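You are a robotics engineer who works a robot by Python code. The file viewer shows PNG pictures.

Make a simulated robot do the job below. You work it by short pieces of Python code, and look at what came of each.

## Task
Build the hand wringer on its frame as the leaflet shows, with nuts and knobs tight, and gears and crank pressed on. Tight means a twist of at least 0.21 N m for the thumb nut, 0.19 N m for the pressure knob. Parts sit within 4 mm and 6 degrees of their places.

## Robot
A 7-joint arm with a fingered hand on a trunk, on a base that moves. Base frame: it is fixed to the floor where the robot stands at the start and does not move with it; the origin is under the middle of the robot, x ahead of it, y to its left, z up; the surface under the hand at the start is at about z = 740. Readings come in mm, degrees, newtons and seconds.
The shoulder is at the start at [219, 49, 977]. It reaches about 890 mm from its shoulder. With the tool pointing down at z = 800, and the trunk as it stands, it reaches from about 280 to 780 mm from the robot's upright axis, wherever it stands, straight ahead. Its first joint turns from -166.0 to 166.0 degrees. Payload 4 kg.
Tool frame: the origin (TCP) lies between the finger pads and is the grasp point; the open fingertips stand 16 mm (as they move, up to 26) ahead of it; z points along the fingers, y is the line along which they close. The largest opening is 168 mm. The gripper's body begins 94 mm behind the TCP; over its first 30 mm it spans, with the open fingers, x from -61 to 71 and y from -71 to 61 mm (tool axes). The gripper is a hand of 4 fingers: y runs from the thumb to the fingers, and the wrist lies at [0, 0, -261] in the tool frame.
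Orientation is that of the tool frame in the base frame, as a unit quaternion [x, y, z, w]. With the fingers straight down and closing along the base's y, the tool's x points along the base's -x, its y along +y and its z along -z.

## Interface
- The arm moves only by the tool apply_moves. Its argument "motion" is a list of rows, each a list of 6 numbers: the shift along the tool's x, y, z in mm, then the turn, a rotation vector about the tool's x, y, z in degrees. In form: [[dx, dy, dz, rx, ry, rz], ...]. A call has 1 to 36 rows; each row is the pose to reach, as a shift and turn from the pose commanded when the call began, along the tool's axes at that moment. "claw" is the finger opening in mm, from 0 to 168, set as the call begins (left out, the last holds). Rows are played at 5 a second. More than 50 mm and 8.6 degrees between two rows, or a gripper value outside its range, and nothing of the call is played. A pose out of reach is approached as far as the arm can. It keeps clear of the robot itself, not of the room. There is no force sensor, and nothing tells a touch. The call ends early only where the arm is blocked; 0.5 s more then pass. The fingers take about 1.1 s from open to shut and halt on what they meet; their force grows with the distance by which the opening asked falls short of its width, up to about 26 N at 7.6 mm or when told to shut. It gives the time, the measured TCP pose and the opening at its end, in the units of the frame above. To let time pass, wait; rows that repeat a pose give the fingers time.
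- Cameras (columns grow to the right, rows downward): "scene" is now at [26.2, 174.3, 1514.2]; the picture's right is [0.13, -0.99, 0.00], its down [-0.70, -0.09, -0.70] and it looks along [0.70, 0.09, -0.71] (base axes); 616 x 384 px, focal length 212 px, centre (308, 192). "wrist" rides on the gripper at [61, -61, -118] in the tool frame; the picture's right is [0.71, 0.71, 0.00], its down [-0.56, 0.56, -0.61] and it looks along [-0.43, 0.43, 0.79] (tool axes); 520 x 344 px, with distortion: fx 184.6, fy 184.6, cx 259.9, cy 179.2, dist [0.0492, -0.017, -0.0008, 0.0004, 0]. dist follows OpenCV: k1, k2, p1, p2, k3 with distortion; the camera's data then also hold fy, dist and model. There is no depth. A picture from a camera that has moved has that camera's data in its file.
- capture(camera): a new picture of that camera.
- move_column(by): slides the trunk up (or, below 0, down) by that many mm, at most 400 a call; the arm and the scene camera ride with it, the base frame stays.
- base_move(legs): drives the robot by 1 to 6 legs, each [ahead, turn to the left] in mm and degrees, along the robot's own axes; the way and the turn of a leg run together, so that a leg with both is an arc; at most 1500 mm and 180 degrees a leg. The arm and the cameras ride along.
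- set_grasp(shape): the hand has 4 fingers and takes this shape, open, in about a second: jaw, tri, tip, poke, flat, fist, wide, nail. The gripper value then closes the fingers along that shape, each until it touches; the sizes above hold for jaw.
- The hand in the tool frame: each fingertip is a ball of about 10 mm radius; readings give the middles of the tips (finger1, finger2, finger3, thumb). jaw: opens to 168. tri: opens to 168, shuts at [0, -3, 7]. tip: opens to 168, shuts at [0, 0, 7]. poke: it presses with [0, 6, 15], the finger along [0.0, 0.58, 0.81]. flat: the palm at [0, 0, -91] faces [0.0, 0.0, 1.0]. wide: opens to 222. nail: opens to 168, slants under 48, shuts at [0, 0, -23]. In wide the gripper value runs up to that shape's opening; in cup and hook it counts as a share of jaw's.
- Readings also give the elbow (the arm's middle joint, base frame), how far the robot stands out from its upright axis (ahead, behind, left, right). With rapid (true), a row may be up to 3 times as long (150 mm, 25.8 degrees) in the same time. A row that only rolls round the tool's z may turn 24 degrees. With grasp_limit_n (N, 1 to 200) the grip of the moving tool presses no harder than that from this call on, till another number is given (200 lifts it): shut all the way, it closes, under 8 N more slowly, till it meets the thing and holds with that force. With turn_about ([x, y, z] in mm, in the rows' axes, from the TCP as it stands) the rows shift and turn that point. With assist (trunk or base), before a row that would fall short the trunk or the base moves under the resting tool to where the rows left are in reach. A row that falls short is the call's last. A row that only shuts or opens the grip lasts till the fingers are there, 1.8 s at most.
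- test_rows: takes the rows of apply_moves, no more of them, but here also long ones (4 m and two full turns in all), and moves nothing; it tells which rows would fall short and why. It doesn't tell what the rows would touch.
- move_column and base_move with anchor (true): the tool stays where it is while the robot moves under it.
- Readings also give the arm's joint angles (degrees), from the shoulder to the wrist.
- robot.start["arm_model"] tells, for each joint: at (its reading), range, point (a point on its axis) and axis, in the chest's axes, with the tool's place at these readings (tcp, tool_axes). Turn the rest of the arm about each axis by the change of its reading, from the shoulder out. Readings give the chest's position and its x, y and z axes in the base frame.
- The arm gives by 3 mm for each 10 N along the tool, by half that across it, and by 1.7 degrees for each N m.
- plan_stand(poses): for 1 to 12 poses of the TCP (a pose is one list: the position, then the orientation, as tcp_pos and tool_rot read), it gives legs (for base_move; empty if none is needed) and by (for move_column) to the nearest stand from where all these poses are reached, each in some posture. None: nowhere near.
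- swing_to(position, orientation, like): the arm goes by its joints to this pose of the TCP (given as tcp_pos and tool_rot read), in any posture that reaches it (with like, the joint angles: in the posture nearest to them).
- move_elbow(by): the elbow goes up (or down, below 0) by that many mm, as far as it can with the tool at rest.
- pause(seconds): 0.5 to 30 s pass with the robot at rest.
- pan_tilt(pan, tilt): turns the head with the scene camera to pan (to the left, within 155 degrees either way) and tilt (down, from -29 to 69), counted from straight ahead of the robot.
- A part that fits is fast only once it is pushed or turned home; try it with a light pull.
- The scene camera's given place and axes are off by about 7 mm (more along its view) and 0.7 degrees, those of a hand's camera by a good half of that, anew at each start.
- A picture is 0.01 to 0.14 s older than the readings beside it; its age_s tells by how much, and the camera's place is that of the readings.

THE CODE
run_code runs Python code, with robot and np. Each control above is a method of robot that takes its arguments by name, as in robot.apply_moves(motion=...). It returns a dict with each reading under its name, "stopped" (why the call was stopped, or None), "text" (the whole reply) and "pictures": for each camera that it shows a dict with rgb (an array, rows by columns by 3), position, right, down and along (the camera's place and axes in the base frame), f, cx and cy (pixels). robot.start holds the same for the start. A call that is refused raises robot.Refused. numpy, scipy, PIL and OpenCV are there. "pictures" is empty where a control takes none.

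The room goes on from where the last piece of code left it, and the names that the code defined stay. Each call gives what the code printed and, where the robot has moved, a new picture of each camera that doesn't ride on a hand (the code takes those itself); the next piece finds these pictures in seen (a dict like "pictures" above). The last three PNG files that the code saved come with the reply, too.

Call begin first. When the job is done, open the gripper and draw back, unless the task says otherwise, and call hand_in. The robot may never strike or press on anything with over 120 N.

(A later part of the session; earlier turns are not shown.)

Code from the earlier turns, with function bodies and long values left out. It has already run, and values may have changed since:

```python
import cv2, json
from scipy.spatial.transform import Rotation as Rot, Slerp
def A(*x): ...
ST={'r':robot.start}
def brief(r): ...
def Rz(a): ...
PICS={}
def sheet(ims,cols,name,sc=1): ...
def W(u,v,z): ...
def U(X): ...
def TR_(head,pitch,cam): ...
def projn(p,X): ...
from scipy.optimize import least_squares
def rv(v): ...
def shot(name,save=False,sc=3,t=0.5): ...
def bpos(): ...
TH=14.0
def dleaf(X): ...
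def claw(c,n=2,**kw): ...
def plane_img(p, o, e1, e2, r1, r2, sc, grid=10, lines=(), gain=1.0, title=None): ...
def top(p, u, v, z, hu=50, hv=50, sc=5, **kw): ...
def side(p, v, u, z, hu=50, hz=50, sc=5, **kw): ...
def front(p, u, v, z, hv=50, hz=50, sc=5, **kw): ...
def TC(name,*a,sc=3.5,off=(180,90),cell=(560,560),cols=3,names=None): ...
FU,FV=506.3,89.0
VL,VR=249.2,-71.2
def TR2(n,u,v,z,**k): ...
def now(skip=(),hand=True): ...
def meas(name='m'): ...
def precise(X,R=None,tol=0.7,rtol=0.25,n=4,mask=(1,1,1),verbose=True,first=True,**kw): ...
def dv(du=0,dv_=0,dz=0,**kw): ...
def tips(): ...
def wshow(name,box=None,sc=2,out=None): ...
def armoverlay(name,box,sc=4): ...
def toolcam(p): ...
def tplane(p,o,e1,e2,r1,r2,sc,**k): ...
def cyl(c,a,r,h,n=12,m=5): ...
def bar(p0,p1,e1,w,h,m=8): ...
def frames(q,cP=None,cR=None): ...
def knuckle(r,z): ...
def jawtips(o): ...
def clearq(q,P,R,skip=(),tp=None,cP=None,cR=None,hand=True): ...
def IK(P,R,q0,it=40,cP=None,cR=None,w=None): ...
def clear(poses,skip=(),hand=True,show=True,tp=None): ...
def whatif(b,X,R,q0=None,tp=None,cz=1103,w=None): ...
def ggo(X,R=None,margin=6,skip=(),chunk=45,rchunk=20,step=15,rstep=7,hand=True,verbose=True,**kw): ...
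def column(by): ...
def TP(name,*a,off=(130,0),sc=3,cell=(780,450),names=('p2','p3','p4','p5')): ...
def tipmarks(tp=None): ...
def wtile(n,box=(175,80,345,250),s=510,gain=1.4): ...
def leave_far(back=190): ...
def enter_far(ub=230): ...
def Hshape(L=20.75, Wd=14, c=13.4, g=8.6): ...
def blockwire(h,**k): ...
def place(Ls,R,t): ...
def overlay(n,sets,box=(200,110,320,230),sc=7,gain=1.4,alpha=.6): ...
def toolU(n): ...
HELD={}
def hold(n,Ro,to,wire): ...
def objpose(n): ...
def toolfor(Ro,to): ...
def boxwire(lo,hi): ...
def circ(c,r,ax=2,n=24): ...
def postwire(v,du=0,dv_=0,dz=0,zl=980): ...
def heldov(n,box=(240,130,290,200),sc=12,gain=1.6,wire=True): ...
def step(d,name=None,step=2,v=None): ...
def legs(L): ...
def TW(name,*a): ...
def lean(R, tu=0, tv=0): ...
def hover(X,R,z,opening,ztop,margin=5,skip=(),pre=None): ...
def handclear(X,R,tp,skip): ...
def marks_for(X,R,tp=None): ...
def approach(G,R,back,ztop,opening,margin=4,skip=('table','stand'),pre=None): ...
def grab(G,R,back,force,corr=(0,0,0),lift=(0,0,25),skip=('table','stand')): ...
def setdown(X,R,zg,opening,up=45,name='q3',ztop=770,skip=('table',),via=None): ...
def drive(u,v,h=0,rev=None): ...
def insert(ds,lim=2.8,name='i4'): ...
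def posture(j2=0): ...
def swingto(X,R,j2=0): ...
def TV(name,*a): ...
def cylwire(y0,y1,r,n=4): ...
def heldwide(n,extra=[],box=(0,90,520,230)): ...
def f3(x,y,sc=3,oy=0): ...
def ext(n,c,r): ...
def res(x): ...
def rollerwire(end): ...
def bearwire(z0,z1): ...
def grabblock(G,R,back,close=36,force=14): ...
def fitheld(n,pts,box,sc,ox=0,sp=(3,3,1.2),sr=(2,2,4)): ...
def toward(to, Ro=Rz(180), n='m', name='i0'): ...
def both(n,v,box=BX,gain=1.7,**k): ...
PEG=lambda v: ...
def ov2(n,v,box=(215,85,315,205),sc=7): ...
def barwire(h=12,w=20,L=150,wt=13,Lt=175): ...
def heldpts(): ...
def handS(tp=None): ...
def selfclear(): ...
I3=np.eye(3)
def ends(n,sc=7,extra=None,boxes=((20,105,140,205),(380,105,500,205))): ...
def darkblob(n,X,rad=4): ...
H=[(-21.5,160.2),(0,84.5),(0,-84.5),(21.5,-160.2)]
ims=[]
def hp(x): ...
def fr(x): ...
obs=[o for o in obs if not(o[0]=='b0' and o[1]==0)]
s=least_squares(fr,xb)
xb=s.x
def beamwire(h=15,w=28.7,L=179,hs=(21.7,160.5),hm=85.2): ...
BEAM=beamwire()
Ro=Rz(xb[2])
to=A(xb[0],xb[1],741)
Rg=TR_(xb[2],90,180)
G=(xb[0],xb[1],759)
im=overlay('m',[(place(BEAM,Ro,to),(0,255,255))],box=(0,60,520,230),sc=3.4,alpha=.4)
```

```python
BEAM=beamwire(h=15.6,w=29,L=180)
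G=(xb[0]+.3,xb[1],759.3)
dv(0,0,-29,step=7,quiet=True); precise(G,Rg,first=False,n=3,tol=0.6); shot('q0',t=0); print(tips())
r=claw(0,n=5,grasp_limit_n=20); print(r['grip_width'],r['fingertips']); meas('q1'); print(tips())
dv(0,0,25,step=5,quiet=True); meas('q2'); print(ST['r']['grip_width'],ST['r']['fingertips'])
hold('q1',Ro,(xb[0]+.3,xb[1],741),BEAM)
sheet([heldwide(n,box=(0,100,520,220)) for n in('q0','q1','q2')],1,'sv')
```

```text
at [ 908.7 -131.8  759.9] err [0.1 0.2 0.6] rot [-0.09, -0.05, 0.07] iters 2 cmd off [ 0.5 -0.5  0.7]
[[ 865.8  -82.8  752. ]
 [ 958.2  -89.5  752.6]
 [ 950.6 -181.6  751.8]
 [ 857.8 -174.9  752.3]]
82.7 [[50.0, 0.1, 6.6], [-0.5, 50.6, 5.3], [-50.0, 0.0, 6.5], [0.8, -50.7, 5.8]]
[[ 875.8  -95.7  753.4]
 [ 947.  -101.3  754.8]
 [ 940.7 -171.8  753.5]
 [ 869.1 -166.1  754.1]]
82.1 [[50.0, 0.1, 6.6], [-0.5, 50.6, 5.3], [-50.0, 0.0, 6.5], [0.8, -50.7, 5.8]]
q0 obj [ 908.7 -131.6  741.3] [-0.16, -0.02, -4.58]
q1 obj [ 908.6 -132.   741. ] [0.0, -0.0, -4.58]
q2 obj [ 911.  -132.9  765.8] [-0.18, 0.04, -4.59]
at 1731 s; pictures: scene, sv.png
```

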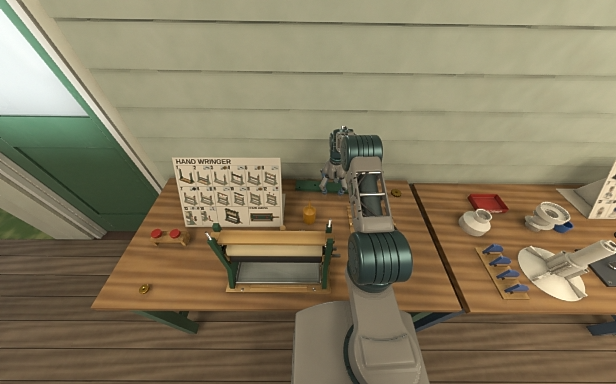

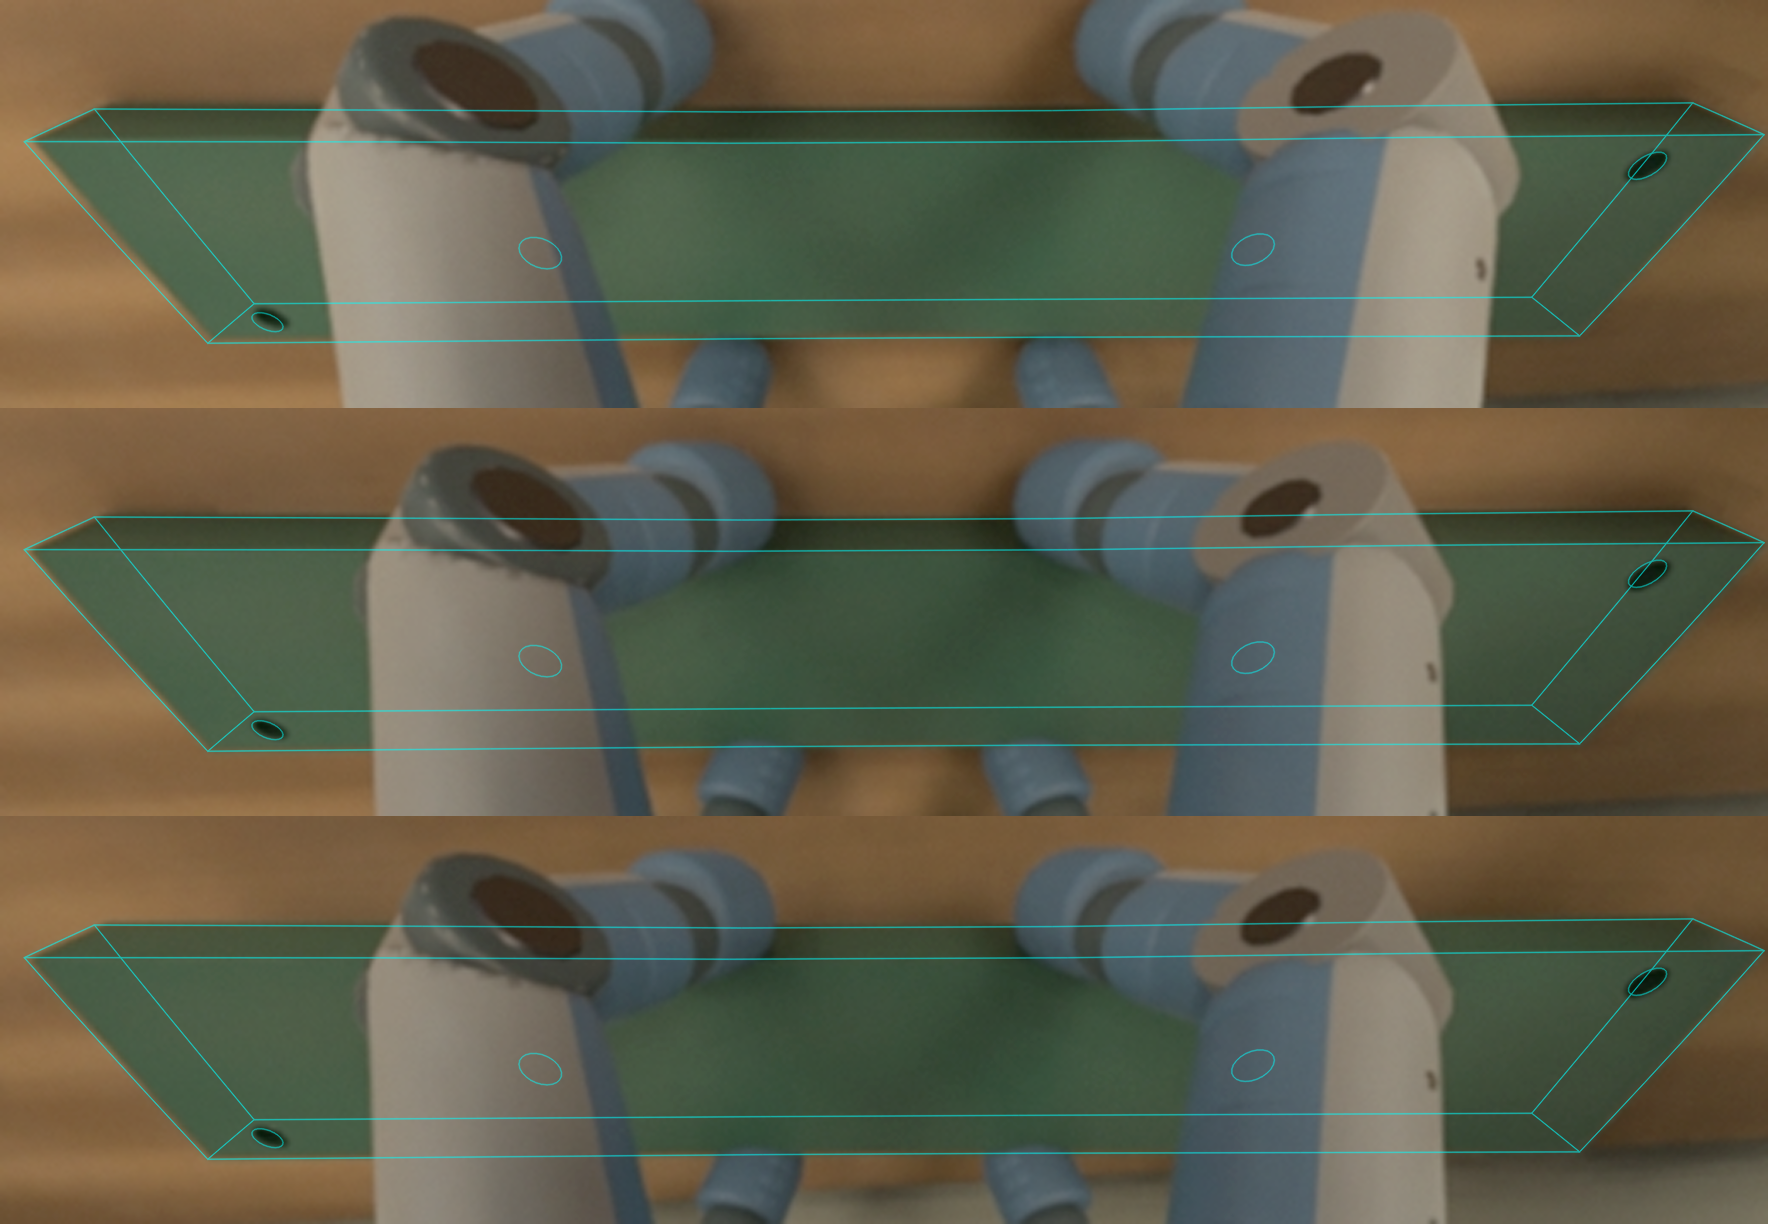

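```python
ggo((900,-138,940),Rg,chunk=50,step=15,margin=12)
ggo((780,-165,1040),TR_(-2,86,180),chunk=50,step=15,margin=15)
u0,v0,h0=bpos()
ggo((u0+455,v0,1132),TR_(0,80,180),chunk=50,step=15,margin=15); print(selfclear())
meas('q3'); sheet([heldwide('q3',box=(0,100,520,220))],1,'sv'); brief(ST['r'])
```

```text
clear [('wall', (37, 'fing', 0)), ('upR', (38, 'shoulder', 0)), ('shaft1', (43, 'link1', 0)), ('stackR', (45, 'link1', 0))] q [ -3.  -1.  44.  65.   1.  71. -37.] ikerr 0.0
clear [('upR', (37, 'shoulder', 0)), ('shaft1', (43, 'link1', 0)), ('stackR', (47, 'link1', 0)), ('barF', (47, 'link1', 0))] q [ -2.   1.   7. 100.   0.  69. -43.] ikerr 0.0
clear [('upR', (38, 'shoulder', 0)), ('shaft1', (44, 'link1', 0)), ('stackR', (47, 'link1', 0)), ('barF', (47, 'link1', 0))] q [ -2.   1. -30. 117.   2.  84. -46.] ikerr 0.0
[(139, 'shoulder'), (154, 'upper'), (163, 'link1')]
q3 obj [ 642.1 -170.7 1115.9] [-0.21, -9.79, 0.03]
t 1746.6 tcp [ 660.7  -11.  1133.9] err [-0.6  2.2  1.9] rot err 0.3 grip 81.8 J [-1.8, 1.2, -30.1, 116.6, 1.6, 83.7, -46.5]
at 1747 s; pictures: scene, sv.png
```

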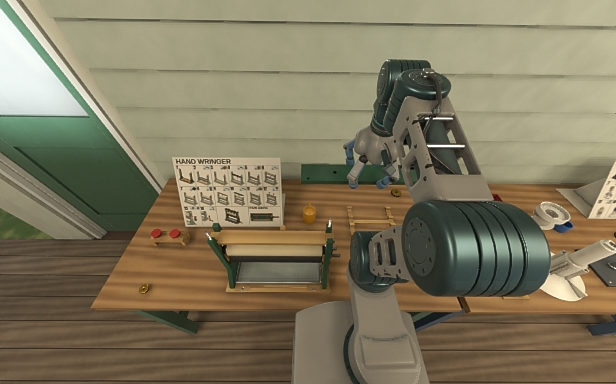

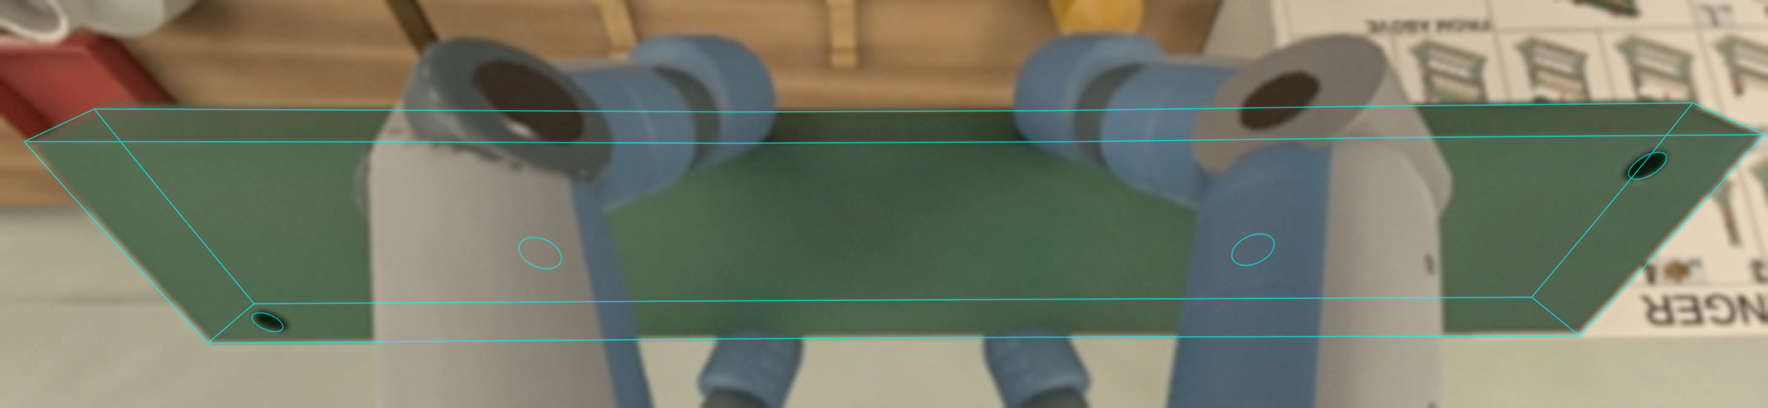

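```python
legs([[-158,0]])
drive(25,100,0,rev=True)
meas('q3'); sheet([heldwide('q3',extra=[(postwire(VL)+postwire(VR),(255,0,255))],box=(0,60,520,220))],1,'sv'); now()
```

```text
base [219.8, -123.3, 13.3] -> [69.6, -157.3, 13.3] None stands out [518.0, 258.0, 267.0, 267.0]
t 1749.4 tcp [ 509.2  -49.4 1133.3] err [0.1 0.1 0. ] rot err 0.0 grip 81.8 J [-1.8, 1.2, -30.1, 116.7, 1.6, 83.5, -46.4] 
stand [  29.6 -169.5   -0.7]
t 1762.4 tcp [ 441.4  220.  1135.6] err [0.1 0.3 1.6] rot err 0.0 grip 80.7 J [-2.1, 1.5, -29.8, 116.2, 1.8, 83.7, -46.6] 
stand [24.1 91.7  1.2]
q3 obj [ 484.6  107.4 1117.1] [-0.08, -9.83, 1.54]
clear [('studL', (56, 'held', 0)), ('studR', (59, 'held', 0)), ('upR', (86, 'held', 0)), ('upL', (87, 'held', 0))] q [ -2.   2. -30. 116.   2.  84. -47.] ikerr 0.0
at 1763 s; pictures: scene, sv.png
```

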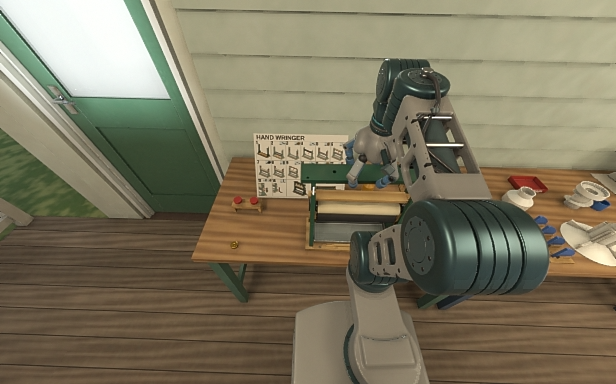

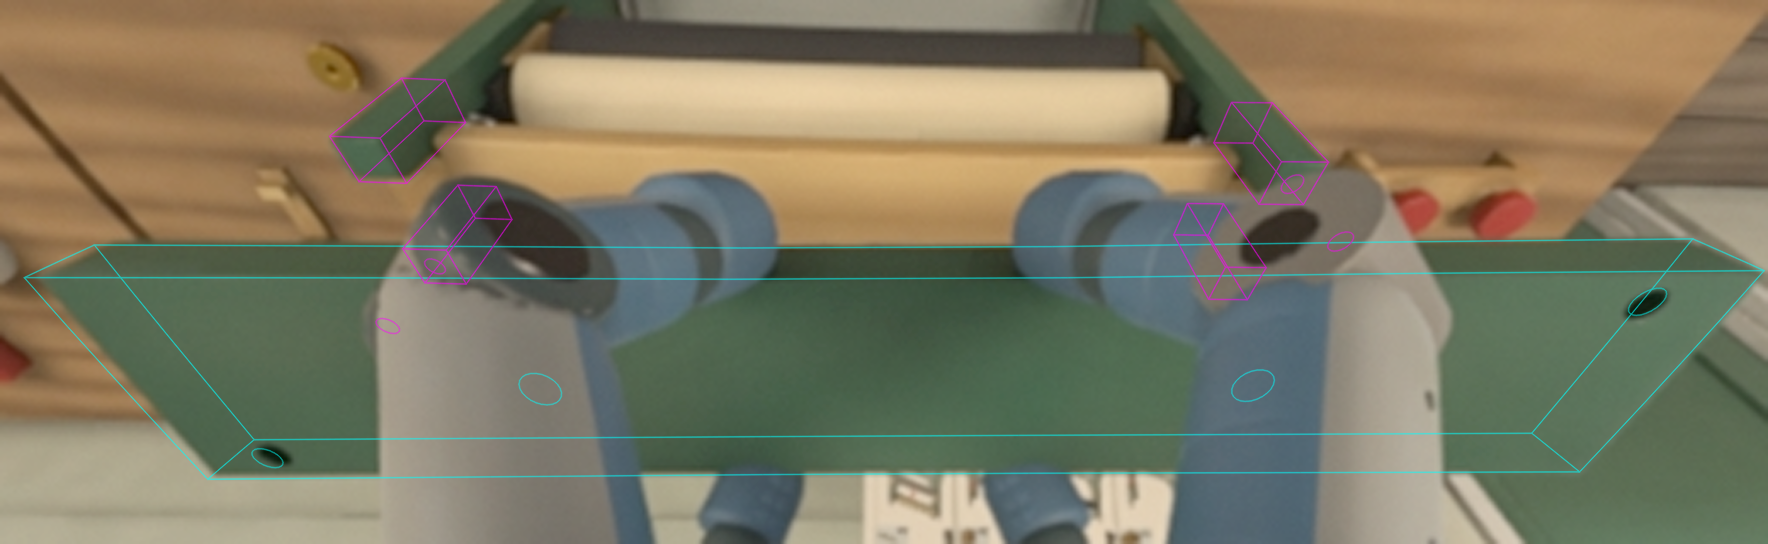

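```python
print(ST['r']['fingertips'])
BE=((0,120,110,215),(410,120,520,215))
sheet([overlay('q3',[(place(BEAM,*objpose('q3')),(0,255,255))],box=b,sc=8,gain=1.5,alpha=.25) for b in BE],2,'sv')
sheet([overlay('q2',[(place(BEAM,*objpose('q2')),(0,255,255))],box=b,sc=8,gain=1.5,alpha=.25) for b in BE],2,'sv1')
```

```text
[[49.0, -0.1, 5.7], [-0.5, 50.6, 5.3], [-49.4, 0.1, 6.0], [0.2, -49.2, 5.8]]
at 1763 s; pictures: sv.png, sv1.png
```

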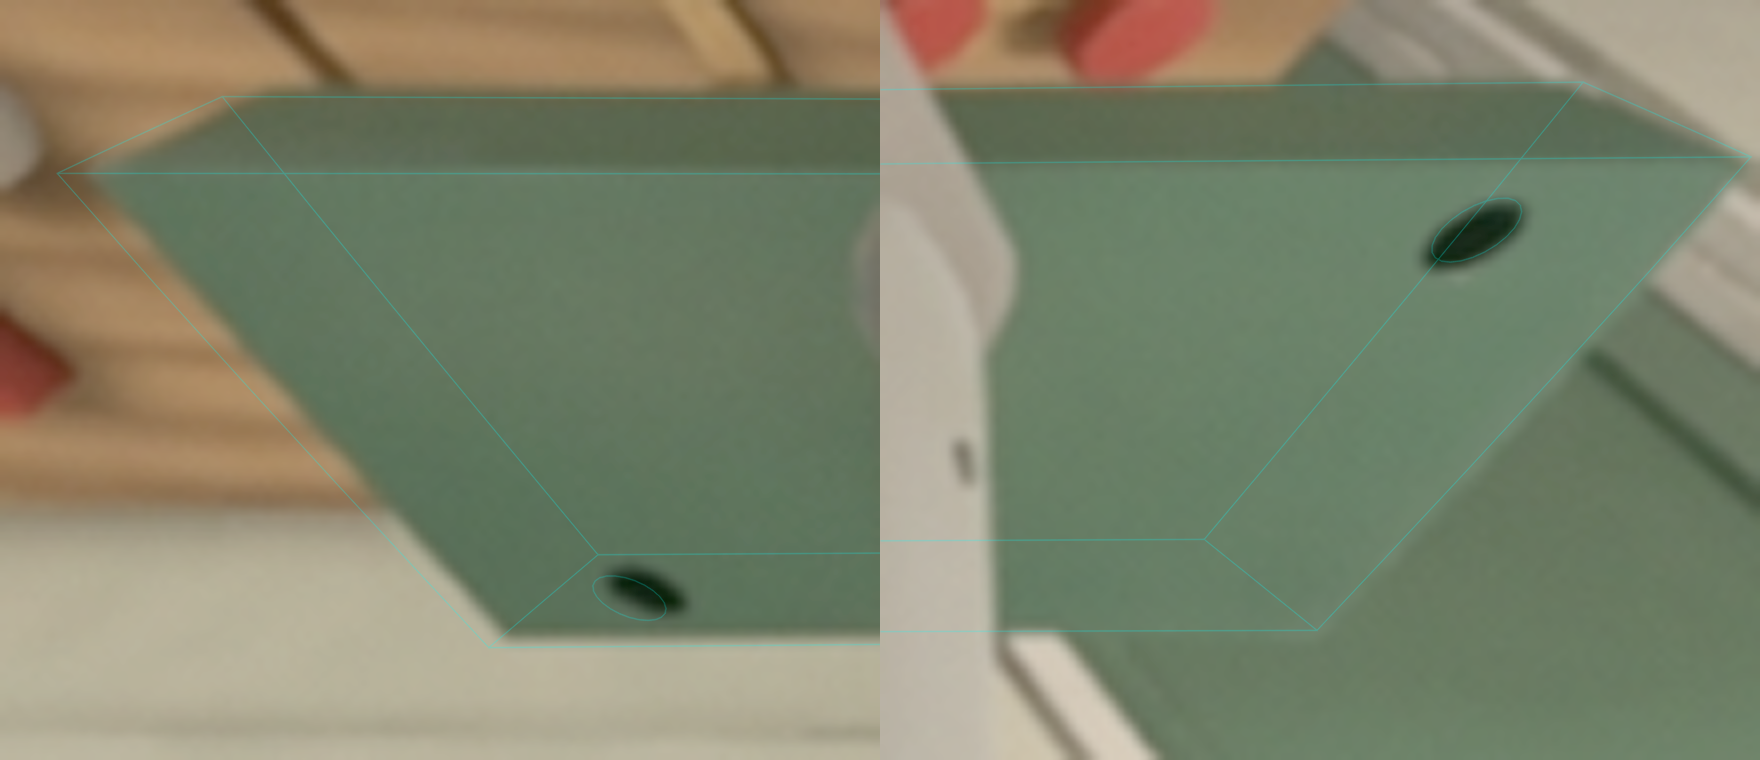

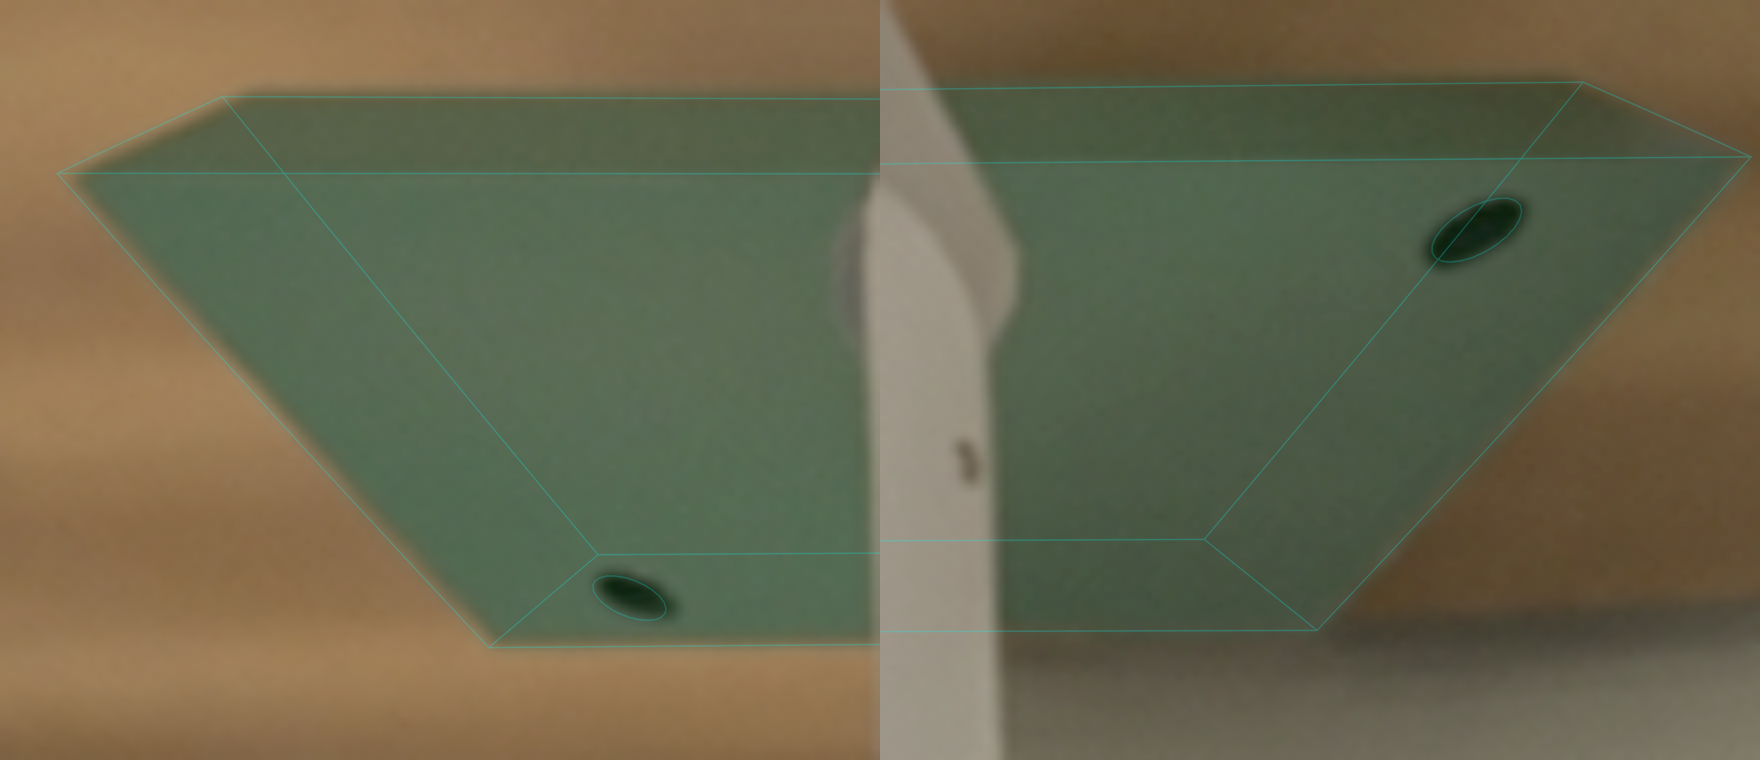

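```python
from scipy.ndimage import map_coordinates
DIM=dict(w=29,L=179,h=15.6)
def beamfit(n,dims=False,verbose=True,edges=True):
    p=PICS[n]; P,R=toolU(n); im=p['rgb'].astype(float); gr=cv2.GaussianBlur(im[...,1]-im[...,0],(0,0),.6)
    def pr(X,x):
        Rr=HELD['R']@rv(x[3:6]); t=HELD['t']+HELD['R']@x[:3]; return projn(p,((X@Rr.T+t)@R.T+P)@Rz(TH).T)
    def model(x):
        w,L,h=(x[6:9] if dims else (DIM['w'],DIM['L'],DIM['h'])); E=[]
        for s in(-1,1):
            for a in np.linspace(-.85,.85,9): E.append(((a*w,s*L,h),(1,0,0)))
            for y in np.linspace(146,172,6): E.append(((w,s*y,h),(0,1,0))); E.append(((-w,s*y,0),(0,1,0)))
        for y in np.linspace(-14,14,5): E.append(((w,y,h),(0,1,0))); E.append(((-w,y,0),(0,1,0)))
        return np.array([e[0] for e in E],float),np.array([e[1] for e in E],float),np.array([(-21.6,160.3,h),(21.6,-160.3,h)])
    x=np.r_[np.zeros(6),[DIM['w'],DIM['L'],DIM['h']] if dims else []]
    for it in range(3):
        X,T_,Hh=model(x); uv=pr(X,x); t=pr(X+T_,x)-uv; t/=np.linalg.norm(t,axis=1)[:,None]; nn=np.c_[-t[:,1],t[:,0]]
        cen=pr(X*A(.8,.9,0)+A(0,0,8),x); sg=np.sign(((uv-cen)*nn).sum(1)); nn*=sg[:,None]
        s=np.arange(-4,4.01,.25); S=uv[:,None]+s[None,:,None]*nn[:,None]; I=map_coordinates(gr,[S[...,1],S[...,0]],order=1,mode='nearest')
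        g=-np.gradient(I,axis=1); gm=g.max(1); w_=np.clip(g-.5*gm[:,None],0,None); d=(w_*s).sum(1)/np.maximum(w_.sum(1),1e-9); ok=(gm>1.6)&edges; E=uv+nn*d[:,None]
        hs=[]
        for h0 in pr(Hh,x):
            x0,y0=h0; G_=im[...,1]
            for k in range(4):
                ys,xs=np.mgrid[int(y0)-10:int(y0)+11,int(x0)-10:int(x0)+11]; dd=np.hypot(xs-x0,(ys-y0)*1.35); Ii=G_[ys,xs]; bg=np.median(Ii[dd<11]); ww=np.clip(bg*.8-Ii,0,None)*(dd<9)
                if ww.sum()<30: break
                x0,y0=(ww*xs).sum()/ww.sum(),(ww*ys).sum()/ww.sum()
            hs.append((x0,y0))
        hs=np.array(hs)
        def f(x):
            X,_,Hh=model(x); return np.r_[(((pr(X,x)-E)*nn).sum(1)*ok)/.6,(pr(Hh,x)-hs).ravel()/.12,x[:3]/A(2,2,.8 if not dims else .2),x[3:6]/1.5]
        s_=least_squares(f,x,loss='soft_l1'); x=s_.x
    if verbose: print(n,'fit',x.round(2).tolist(),'edges',ok.sum(),'rms %.2f'%(.6*np.sqrt(np.mean(s_.fun[:len(ok)][ok]**2)) if ok.any() else 0),'holes',(s_.fun[len(ok):len(ok)+4]*.12).round(2).tolist())
    return x
def applyfit(x): HELD['t']=HELD['t']+HELD['R']@x[:3]; HELD['R']=HELD['R']@rv(x[3:6])
x=beamfit('q2',dims=True); DIM.update(w=x[6],L=x[7],h=x[8]); beamfit('q1'); beamfit('q2'); x=beamfit('q3')
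```

```text
q2 fit [-0.09, -0.25, -0.07, 0.17, 0.22, 0.07, 29.44, 179.87, 15.48] edges 45 rms 0.15 holes [0.01, -0.04, 0.0, -0.05]
q1 fit [-0.18, 0.19, 0.16, 0.11, 0.17, -0.03] edges 46 rms 0.23 holes [0.03, -0.06, 0.05, -0.07]
q2 fit [-0.09, -0.24, -0.07, 0.17, 0.22, 0.07] edges 45 rms 0.15 holes [0.01, -0.05, 0.01, -0.06]
q3 fit [0.29, 0.28, -0.71, 0.3, 0.31, -0.01] edges 35 rms 0.39 holes [0.0, -0.05, 0.03, -0.26]
at 1763 s; pictures: none, as the robot has not moved
```

```python
applyfit(x); BEAM=beamwire(h=15.5,w=29.4,L=180,hs=(21.6,160.3)); HELD['wire']=BEAM
X,R=toolfor(I3,(FU,FV,1075))
ggo(X+A(0,0,14),lean(R,-5,0),chunk=60,step=12,margin=6,verbose=False)
ggo(X,R,margin=4,step=8); meas('m'); applyfit(beamfit('m'))
toward((FU,FV,1075),I3,'m','i0'); applyfit(beamfit('i0'))
BE=((0,85,130,215),(390,85,520,215))
sheet(ends('i0',sc=6.8,boxes=BE),2,'sv'); print(ST['r']['grip_width'])
```

```text
clear [('studL', (11, 'held', 0)), ('studR', (11, 'held', 0)), ('upL', (46, 'held', 0)), ('upR', (47, 'held', 0))] q [  0.   1. -15. 113.   3.  82. -48.] ikerr 0.0
m fit [0.04, 0.32, 0.04, -0.04, -0.18, -0.02] edges 43 rms 0.24 holes [-0.01, -0.02, 0.05, -0.09]
i0 fit [0.05, 0.02, -0.01, -0.02, -0.1, -0.01] edges 43 rms 0.21 holes [0.0, -0.02, 0.06, -0.12]
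i0 obj [ 507.4   89.2 1074.7] [-0.16, -0.2, -0.13]
80.6
at 1767 s; pictures: scene, sv.png
```

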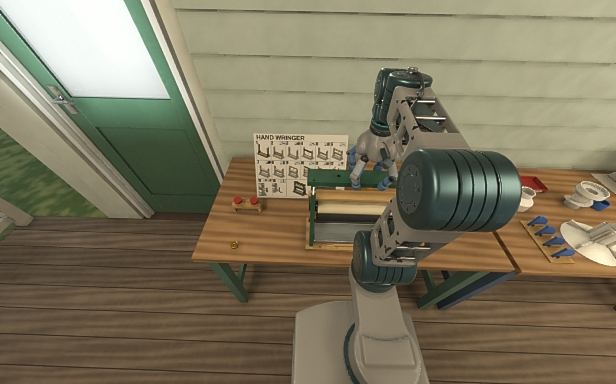

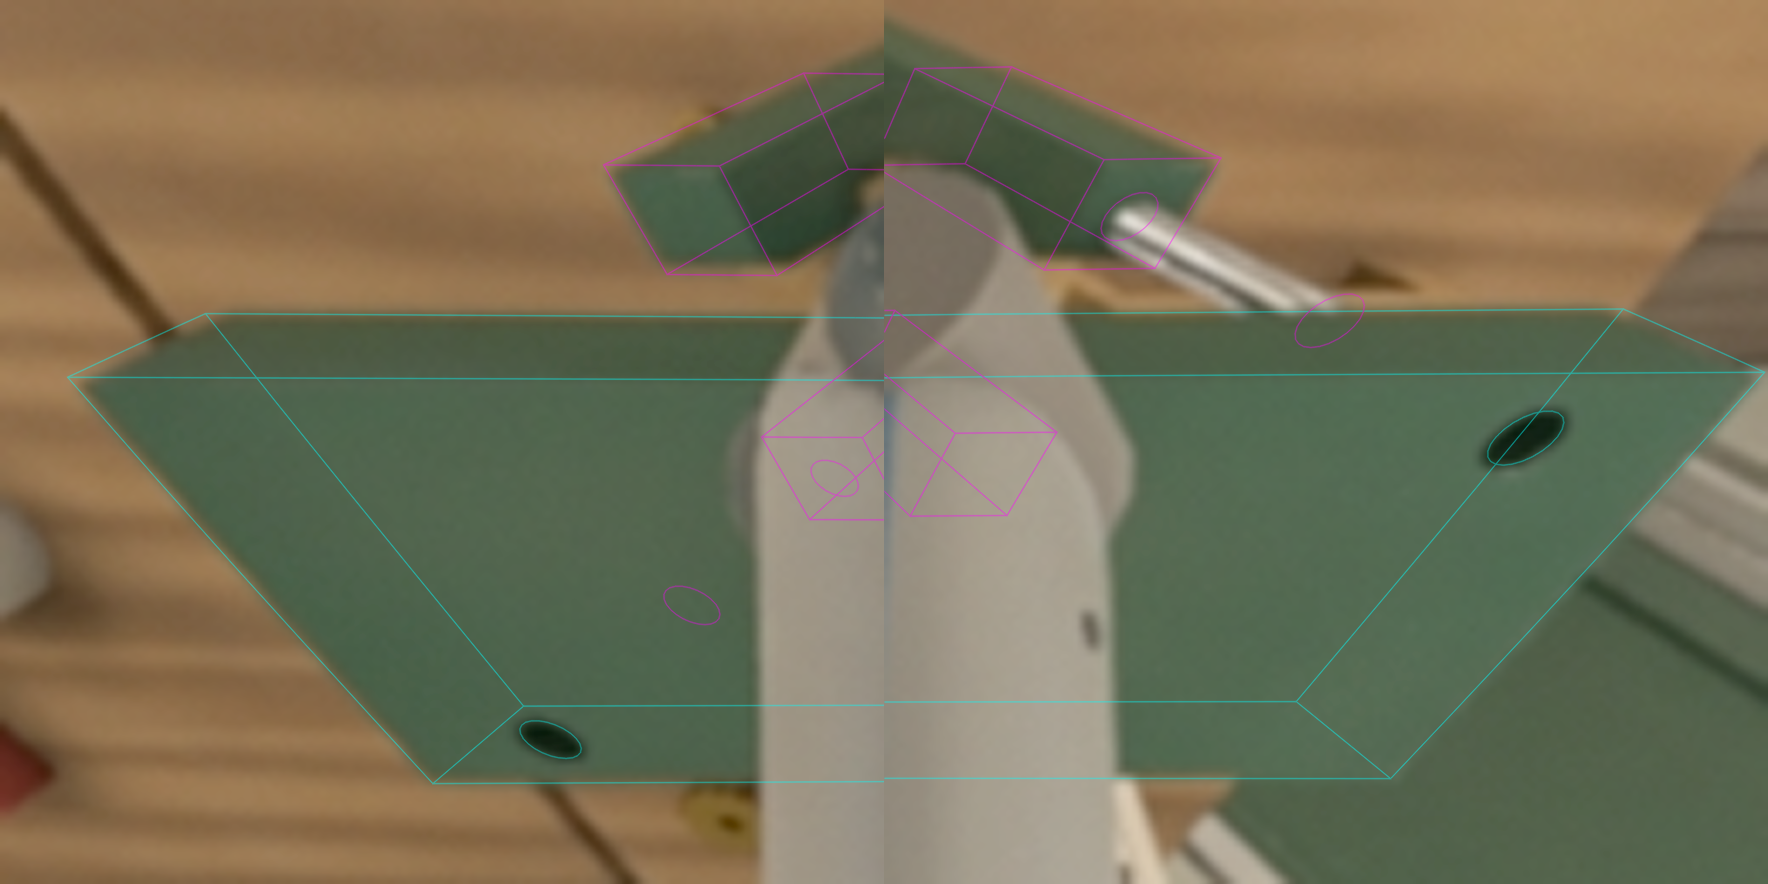

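```python
def rep(n):
    Ro,to=objpose(n); hl=to+Ro@A(-21.6,160.3,0); hr=to+Ro@A(21.6,-160.3,0); print('   holes L',hl,'R',hr,'grip',ST['r']['grip_width'])
toward((FU,FV,1068),I3,'i0','i0'); rep('i0')
for k in range(3):
    Ro,to=objpose('i0'); e=to-A(FU,FV,1067); a=np.degrees(Rot.from_matrix(Ro).as_rotvec())
    if np.abs(e[:2]).max()<.45 and abs(a[2])<.12: break
    toward((FU,FV,1067),I3,'i0','i0'); rep('i0')
for k in range(3):
    step((0,0,-2),'i1'); x=beamfit('i1'); rep('i1')
    if abs(x[3])>.5 or x[2]>1.2: print('contact'); break
sheet(ends('i1',sc=6.8,boxes=BE),2,'sv')
```

```text
holes L [ 483.5  249.7 1068.4] R [ 527.7  -70.7 1066.7] grip 80.7
   holes L [ 483.8  248.5 1066.2] R [ 528.4  -72.  1067.3] grip 80.7
   holes L [ 485.5  249.2 1067.9] R [ 527.3  -71.6 1066. ] grip 80.7
   holes L [ 483.6  248.7 1068.4] R [ 527.9  -71.7 1069.3] grip 80.7
meas [ 505.6   88.1 1085.8] meas-cmd [0.2 0.3 1.2] obj [ 506.    88.9 1066.5] grip 80.7
i1 fit [-0.0, -0.4, 0.04, 0.03, 0.21, 0.1] edges 44 rms 0.21 holes [0.0, -0.06, 0.04, -0.06]
   holes L [ 483.9  249.1 1066. ] R [ 528.1  -71.4 1066.9] grip 80.7
meas [ 504.9   87.4 1083.6] meas-cmd [-0.5 -0.5  1.1] obj [ 505.3   88.1 1064.3] grip 80.7
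i1 fit [-0.03, -0.44, 0.05, 0.04, 0.21, 0.1] edges 44 rms 0.19 holes [-0.0, -0.05, 0.04, -0.08]
   holes L [ 483.1  248.3 1063.8] R [ 527.4  -72.1 1064.9] grip 80.7
meas [ 505.8   88.4 1081.8] meas-cmd [0.4 0.5 1.2] obj [ 506.2   89.1 1062.5] grip 80.6
i1 fit [0.02, -0.37, -0.02, -0.02, 0.31, 0.07] edges 44 rms 0.21 holes [0.01, -0.05, 0.04, -0.1]
   holes L [ 484.   249.3 1062.1] R [ 528.4  -71.1 1062.9] grip 80.6
i1 obj [ 506.2   89.1 1062.5] [-0.17, 0.16, 0.21]
at 1776 s; pictures: scene, sv.png
```

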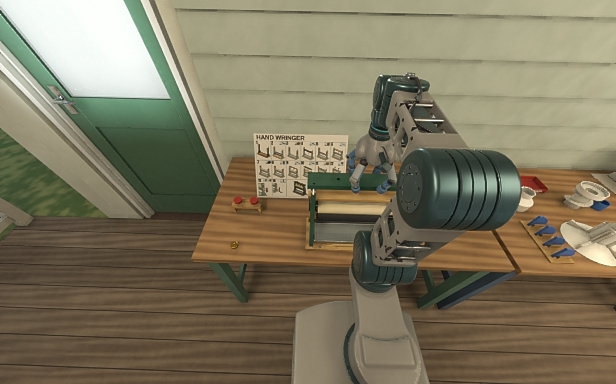

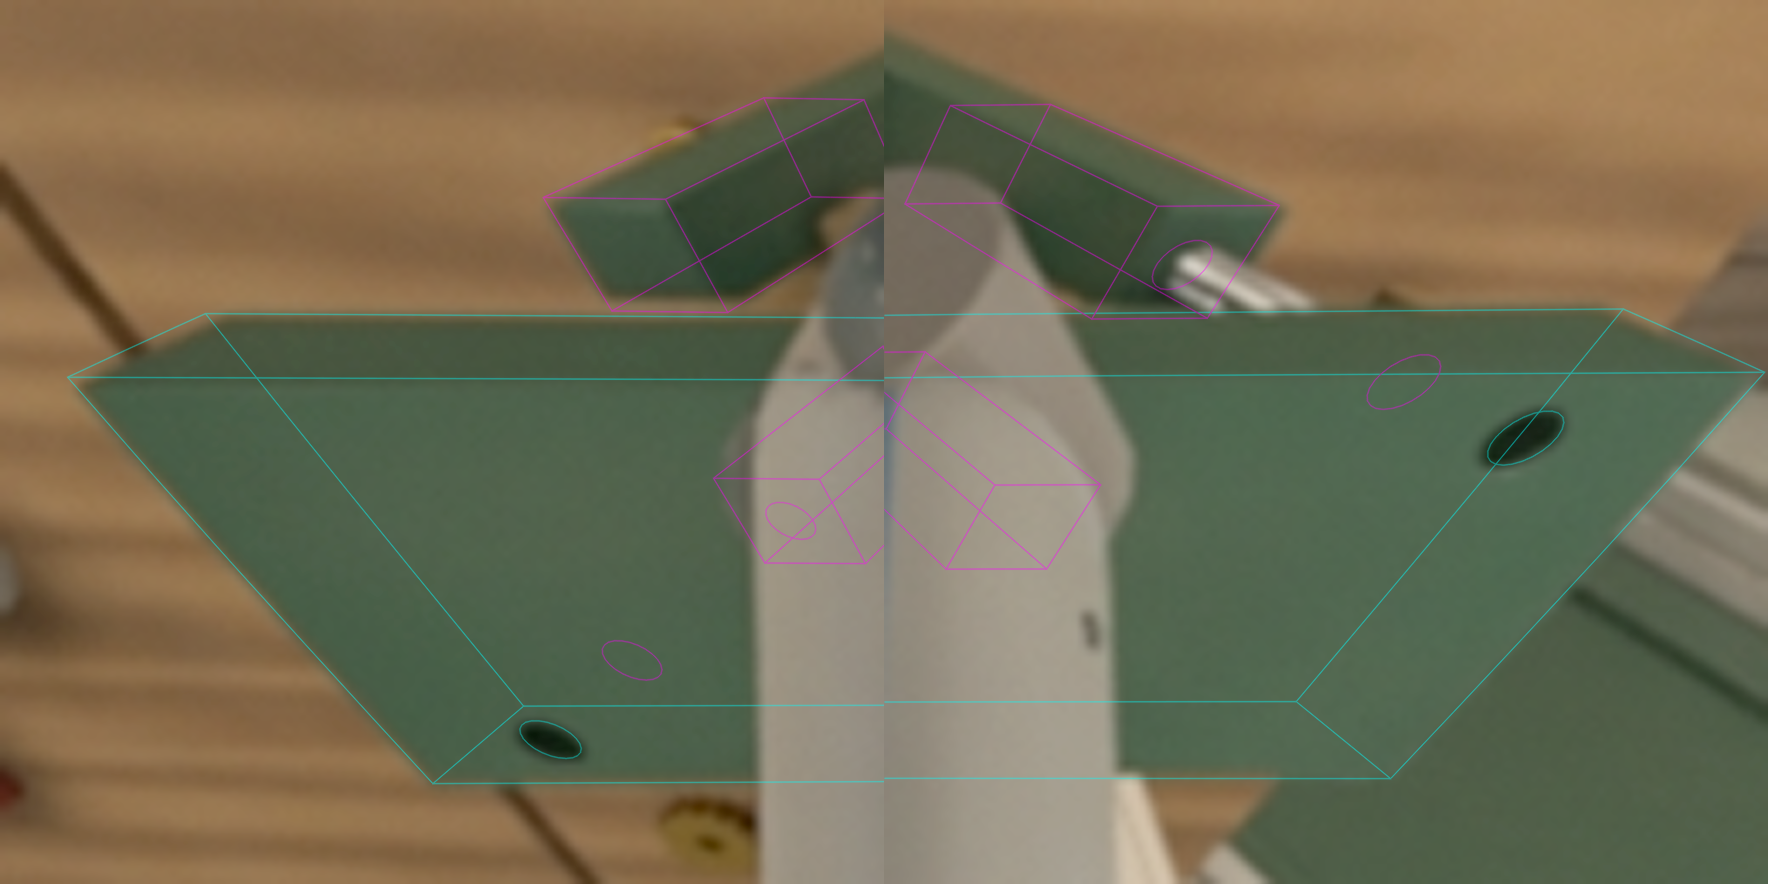

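```python
for k in range(5):
    Pm=step((0,0,-2),'i1'); x=beamfit('i1'); rep('i1')
    if abs(x[3])>.5 or x[2]>1.2 or U(Pm-ST['P'])[2]>3: print('contact'); break
sheet(ends('i1',sc=6.8,boxes=BE),2,'sv')
```

```text
meas [ 505.    88.  1079.2] meas-cmd [-0.4  0.1  0.6] obj [ 505.4   88.7 1059.9] grip 80.6
i1 fit [0.0, -0.41, -0.03, -0.03, 0.38, 0.08] edges 45 rms 0.22 holes [0.0, -0.05, 0.06, -0.09]
   holes L [ 483.5  249.  1059.4] R [ 527.4  -71.5 1060.4] grip 80.6
meas [ 505.7   88.6 1076.6] meas-cmd [0.3 0.7 0. ] obj [ 506.1   89.3 1057.3] grip 80.6
i1 fit [-0.01, -0.34, -0.05, -0.05, 0.42, 0.07] edges 45 rms 0.22 holes [0.0, -0.06, 0.05, -0.09]
   holes L [ 483.9  249.5 1056.9] R [ 528.3  -70.9 1057.8] grip 80.6
meas [ 506.7   88.4 1075.2] meas-cmd [1.3 0.6 0.7] obj [ 507.1   89.2 1055.9] grip 80.6
i1 fit [-0.01, -0.43, -0.06, -0.01, 0.41, 0.08] edges 45 rms 0.21 holes [0.01, -0.06, 0.05, -0.11]
   holes L [ 485.1  249.4 1055.5] R [ 529.2  -71.1 1056.4] grip 80.6
meas [ 505.6   87.8 1072.1] meas-cmd [ 0.2 -0.1 -0.5] obj [ 506.    88.5 1052.8] grip 80.6
i1 fit [-0.07, -0.42, 0.01, -0.0, 0.44, 0.1] edges 45 rms 0.20 holes [-0.01, -0.05, 0.06, -0.09]
   holes L [ 484.   248.8 1052.4] R [ 528.   -71.7 1053.3] grip 80.6
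meas [ 505.1   87.7 1069.5] meas-cmd [-0.3 -0.2 -1. ] obj [ 505.5   88.4 1050.2] grip 80.6
i1 fit [-0.4, 0.25, 0.45, -0.05, 0.35, 0.08] edges 45 rms 0.41 holes [-0.1, -0.04, 0.24, -0.13]
   holes L [ 483.2  248.6 1049.6] R [ 527.7  -71.8 1050.8] grip 80.6
i1 obj [ 505.5   88.4 1050.2] [-0.23, 0.16, 0.22]
at 1783 s; pictures: scene, sv.png
```

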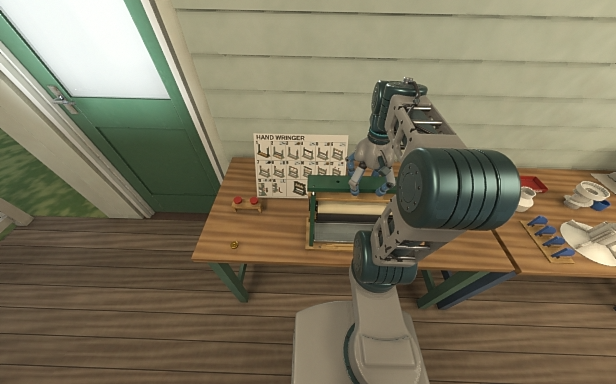

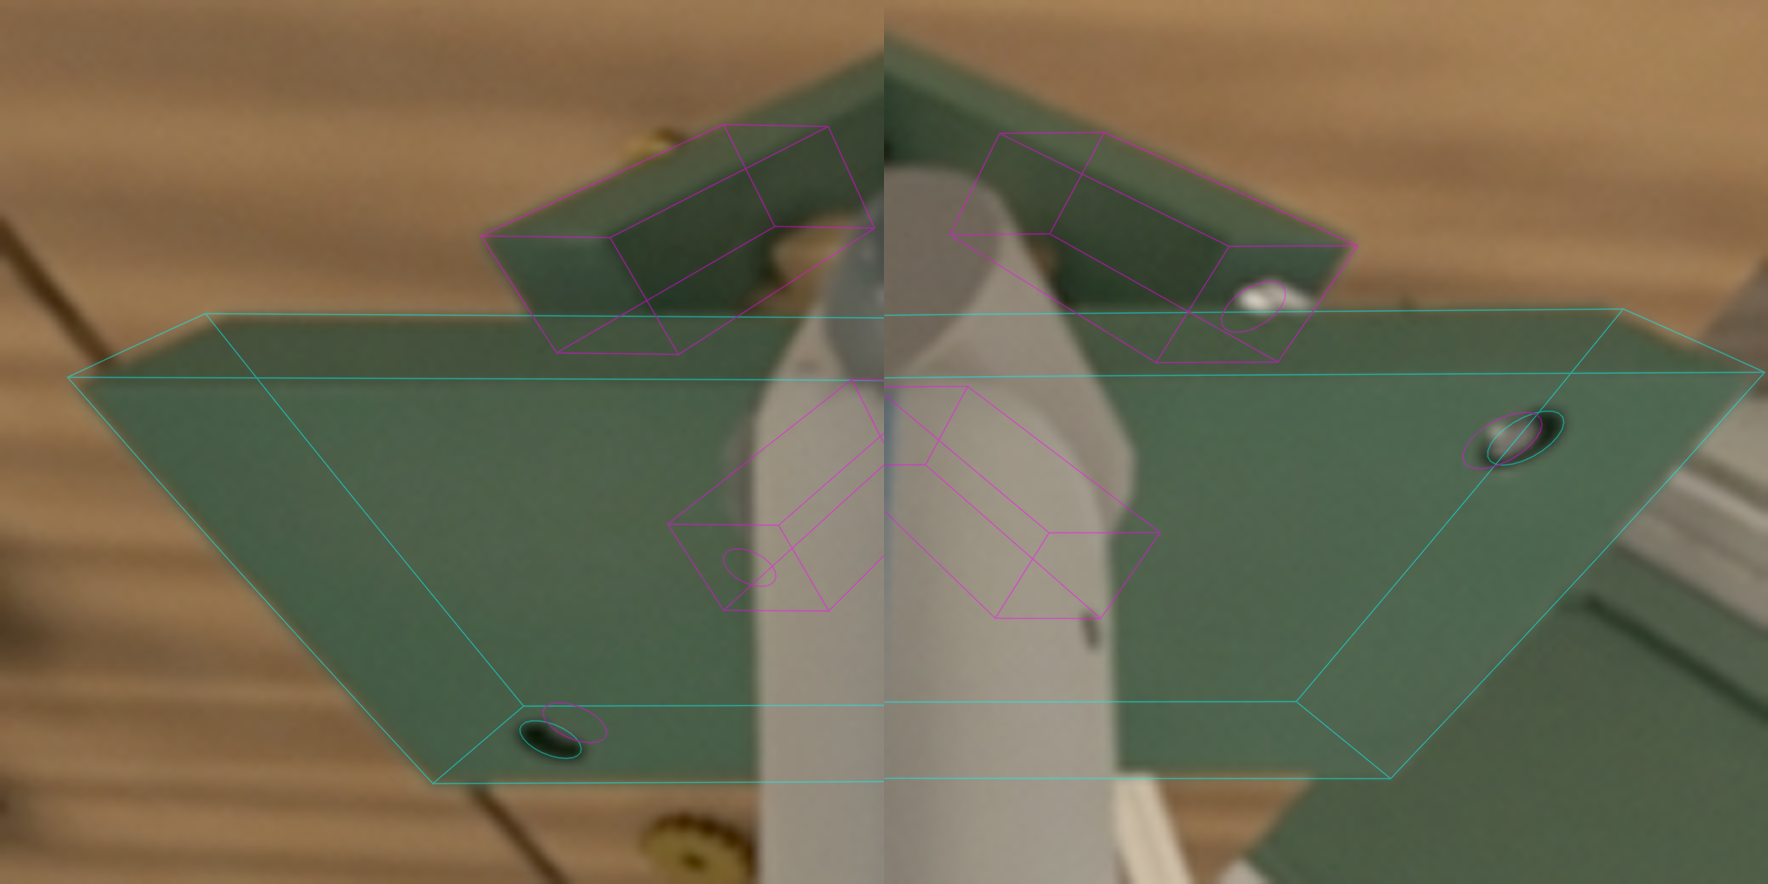

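```python
ok=insert([-5,-6,-6,-4,-2,-2],lim=2.3,name='i2'); rep('i2')
sheet(ends('i2',sc=6.8,boxes=BE),2,'sv')
```

```text
meas [ 506.7   87.9 1066.1] meas-cmd [1.3 0.  0.5] obj [ 507.1   88.6 1046.8] grip 80.5
meas [ 504.1   89.1 1061.3] meas-cmd [-1.4  1.3  1.7] obj [ 504.4   89.8 1042. ] grip 80.5
meas [ 505.3   87.4 1053.8] meas-cmd [-0.2 -0.4  0.2] obj [ 505.7   88.1 1034.5] grip 80.0
meas [ 505.    88.5 1050. ] meas-cmd [-0.4  0.6  0.4] obj [ 505.4   89.3 1030.7] grip 80.0
meas [ 504.7   88.5 1049.7] meas-cmd [-0.7  0.6  2.1] obj [ 505.1   89.3 1030.4] grip 80.0
meas [ 504.7   88.5 1049.6] meas-cmd [-0.7  0.6  4. ] obj [ 505.2   89.3 1030.3] grip 80.0
resistance
   holes L [ 483.   249.5 1030.2] R [ 527.3  -71.  1030.5] grip 80.0
i2 obj [ 505.2   89.3 1030.3] [-0.06, 0.06, 0.18]
at 1793 s; pictures: scene, sv.png
```

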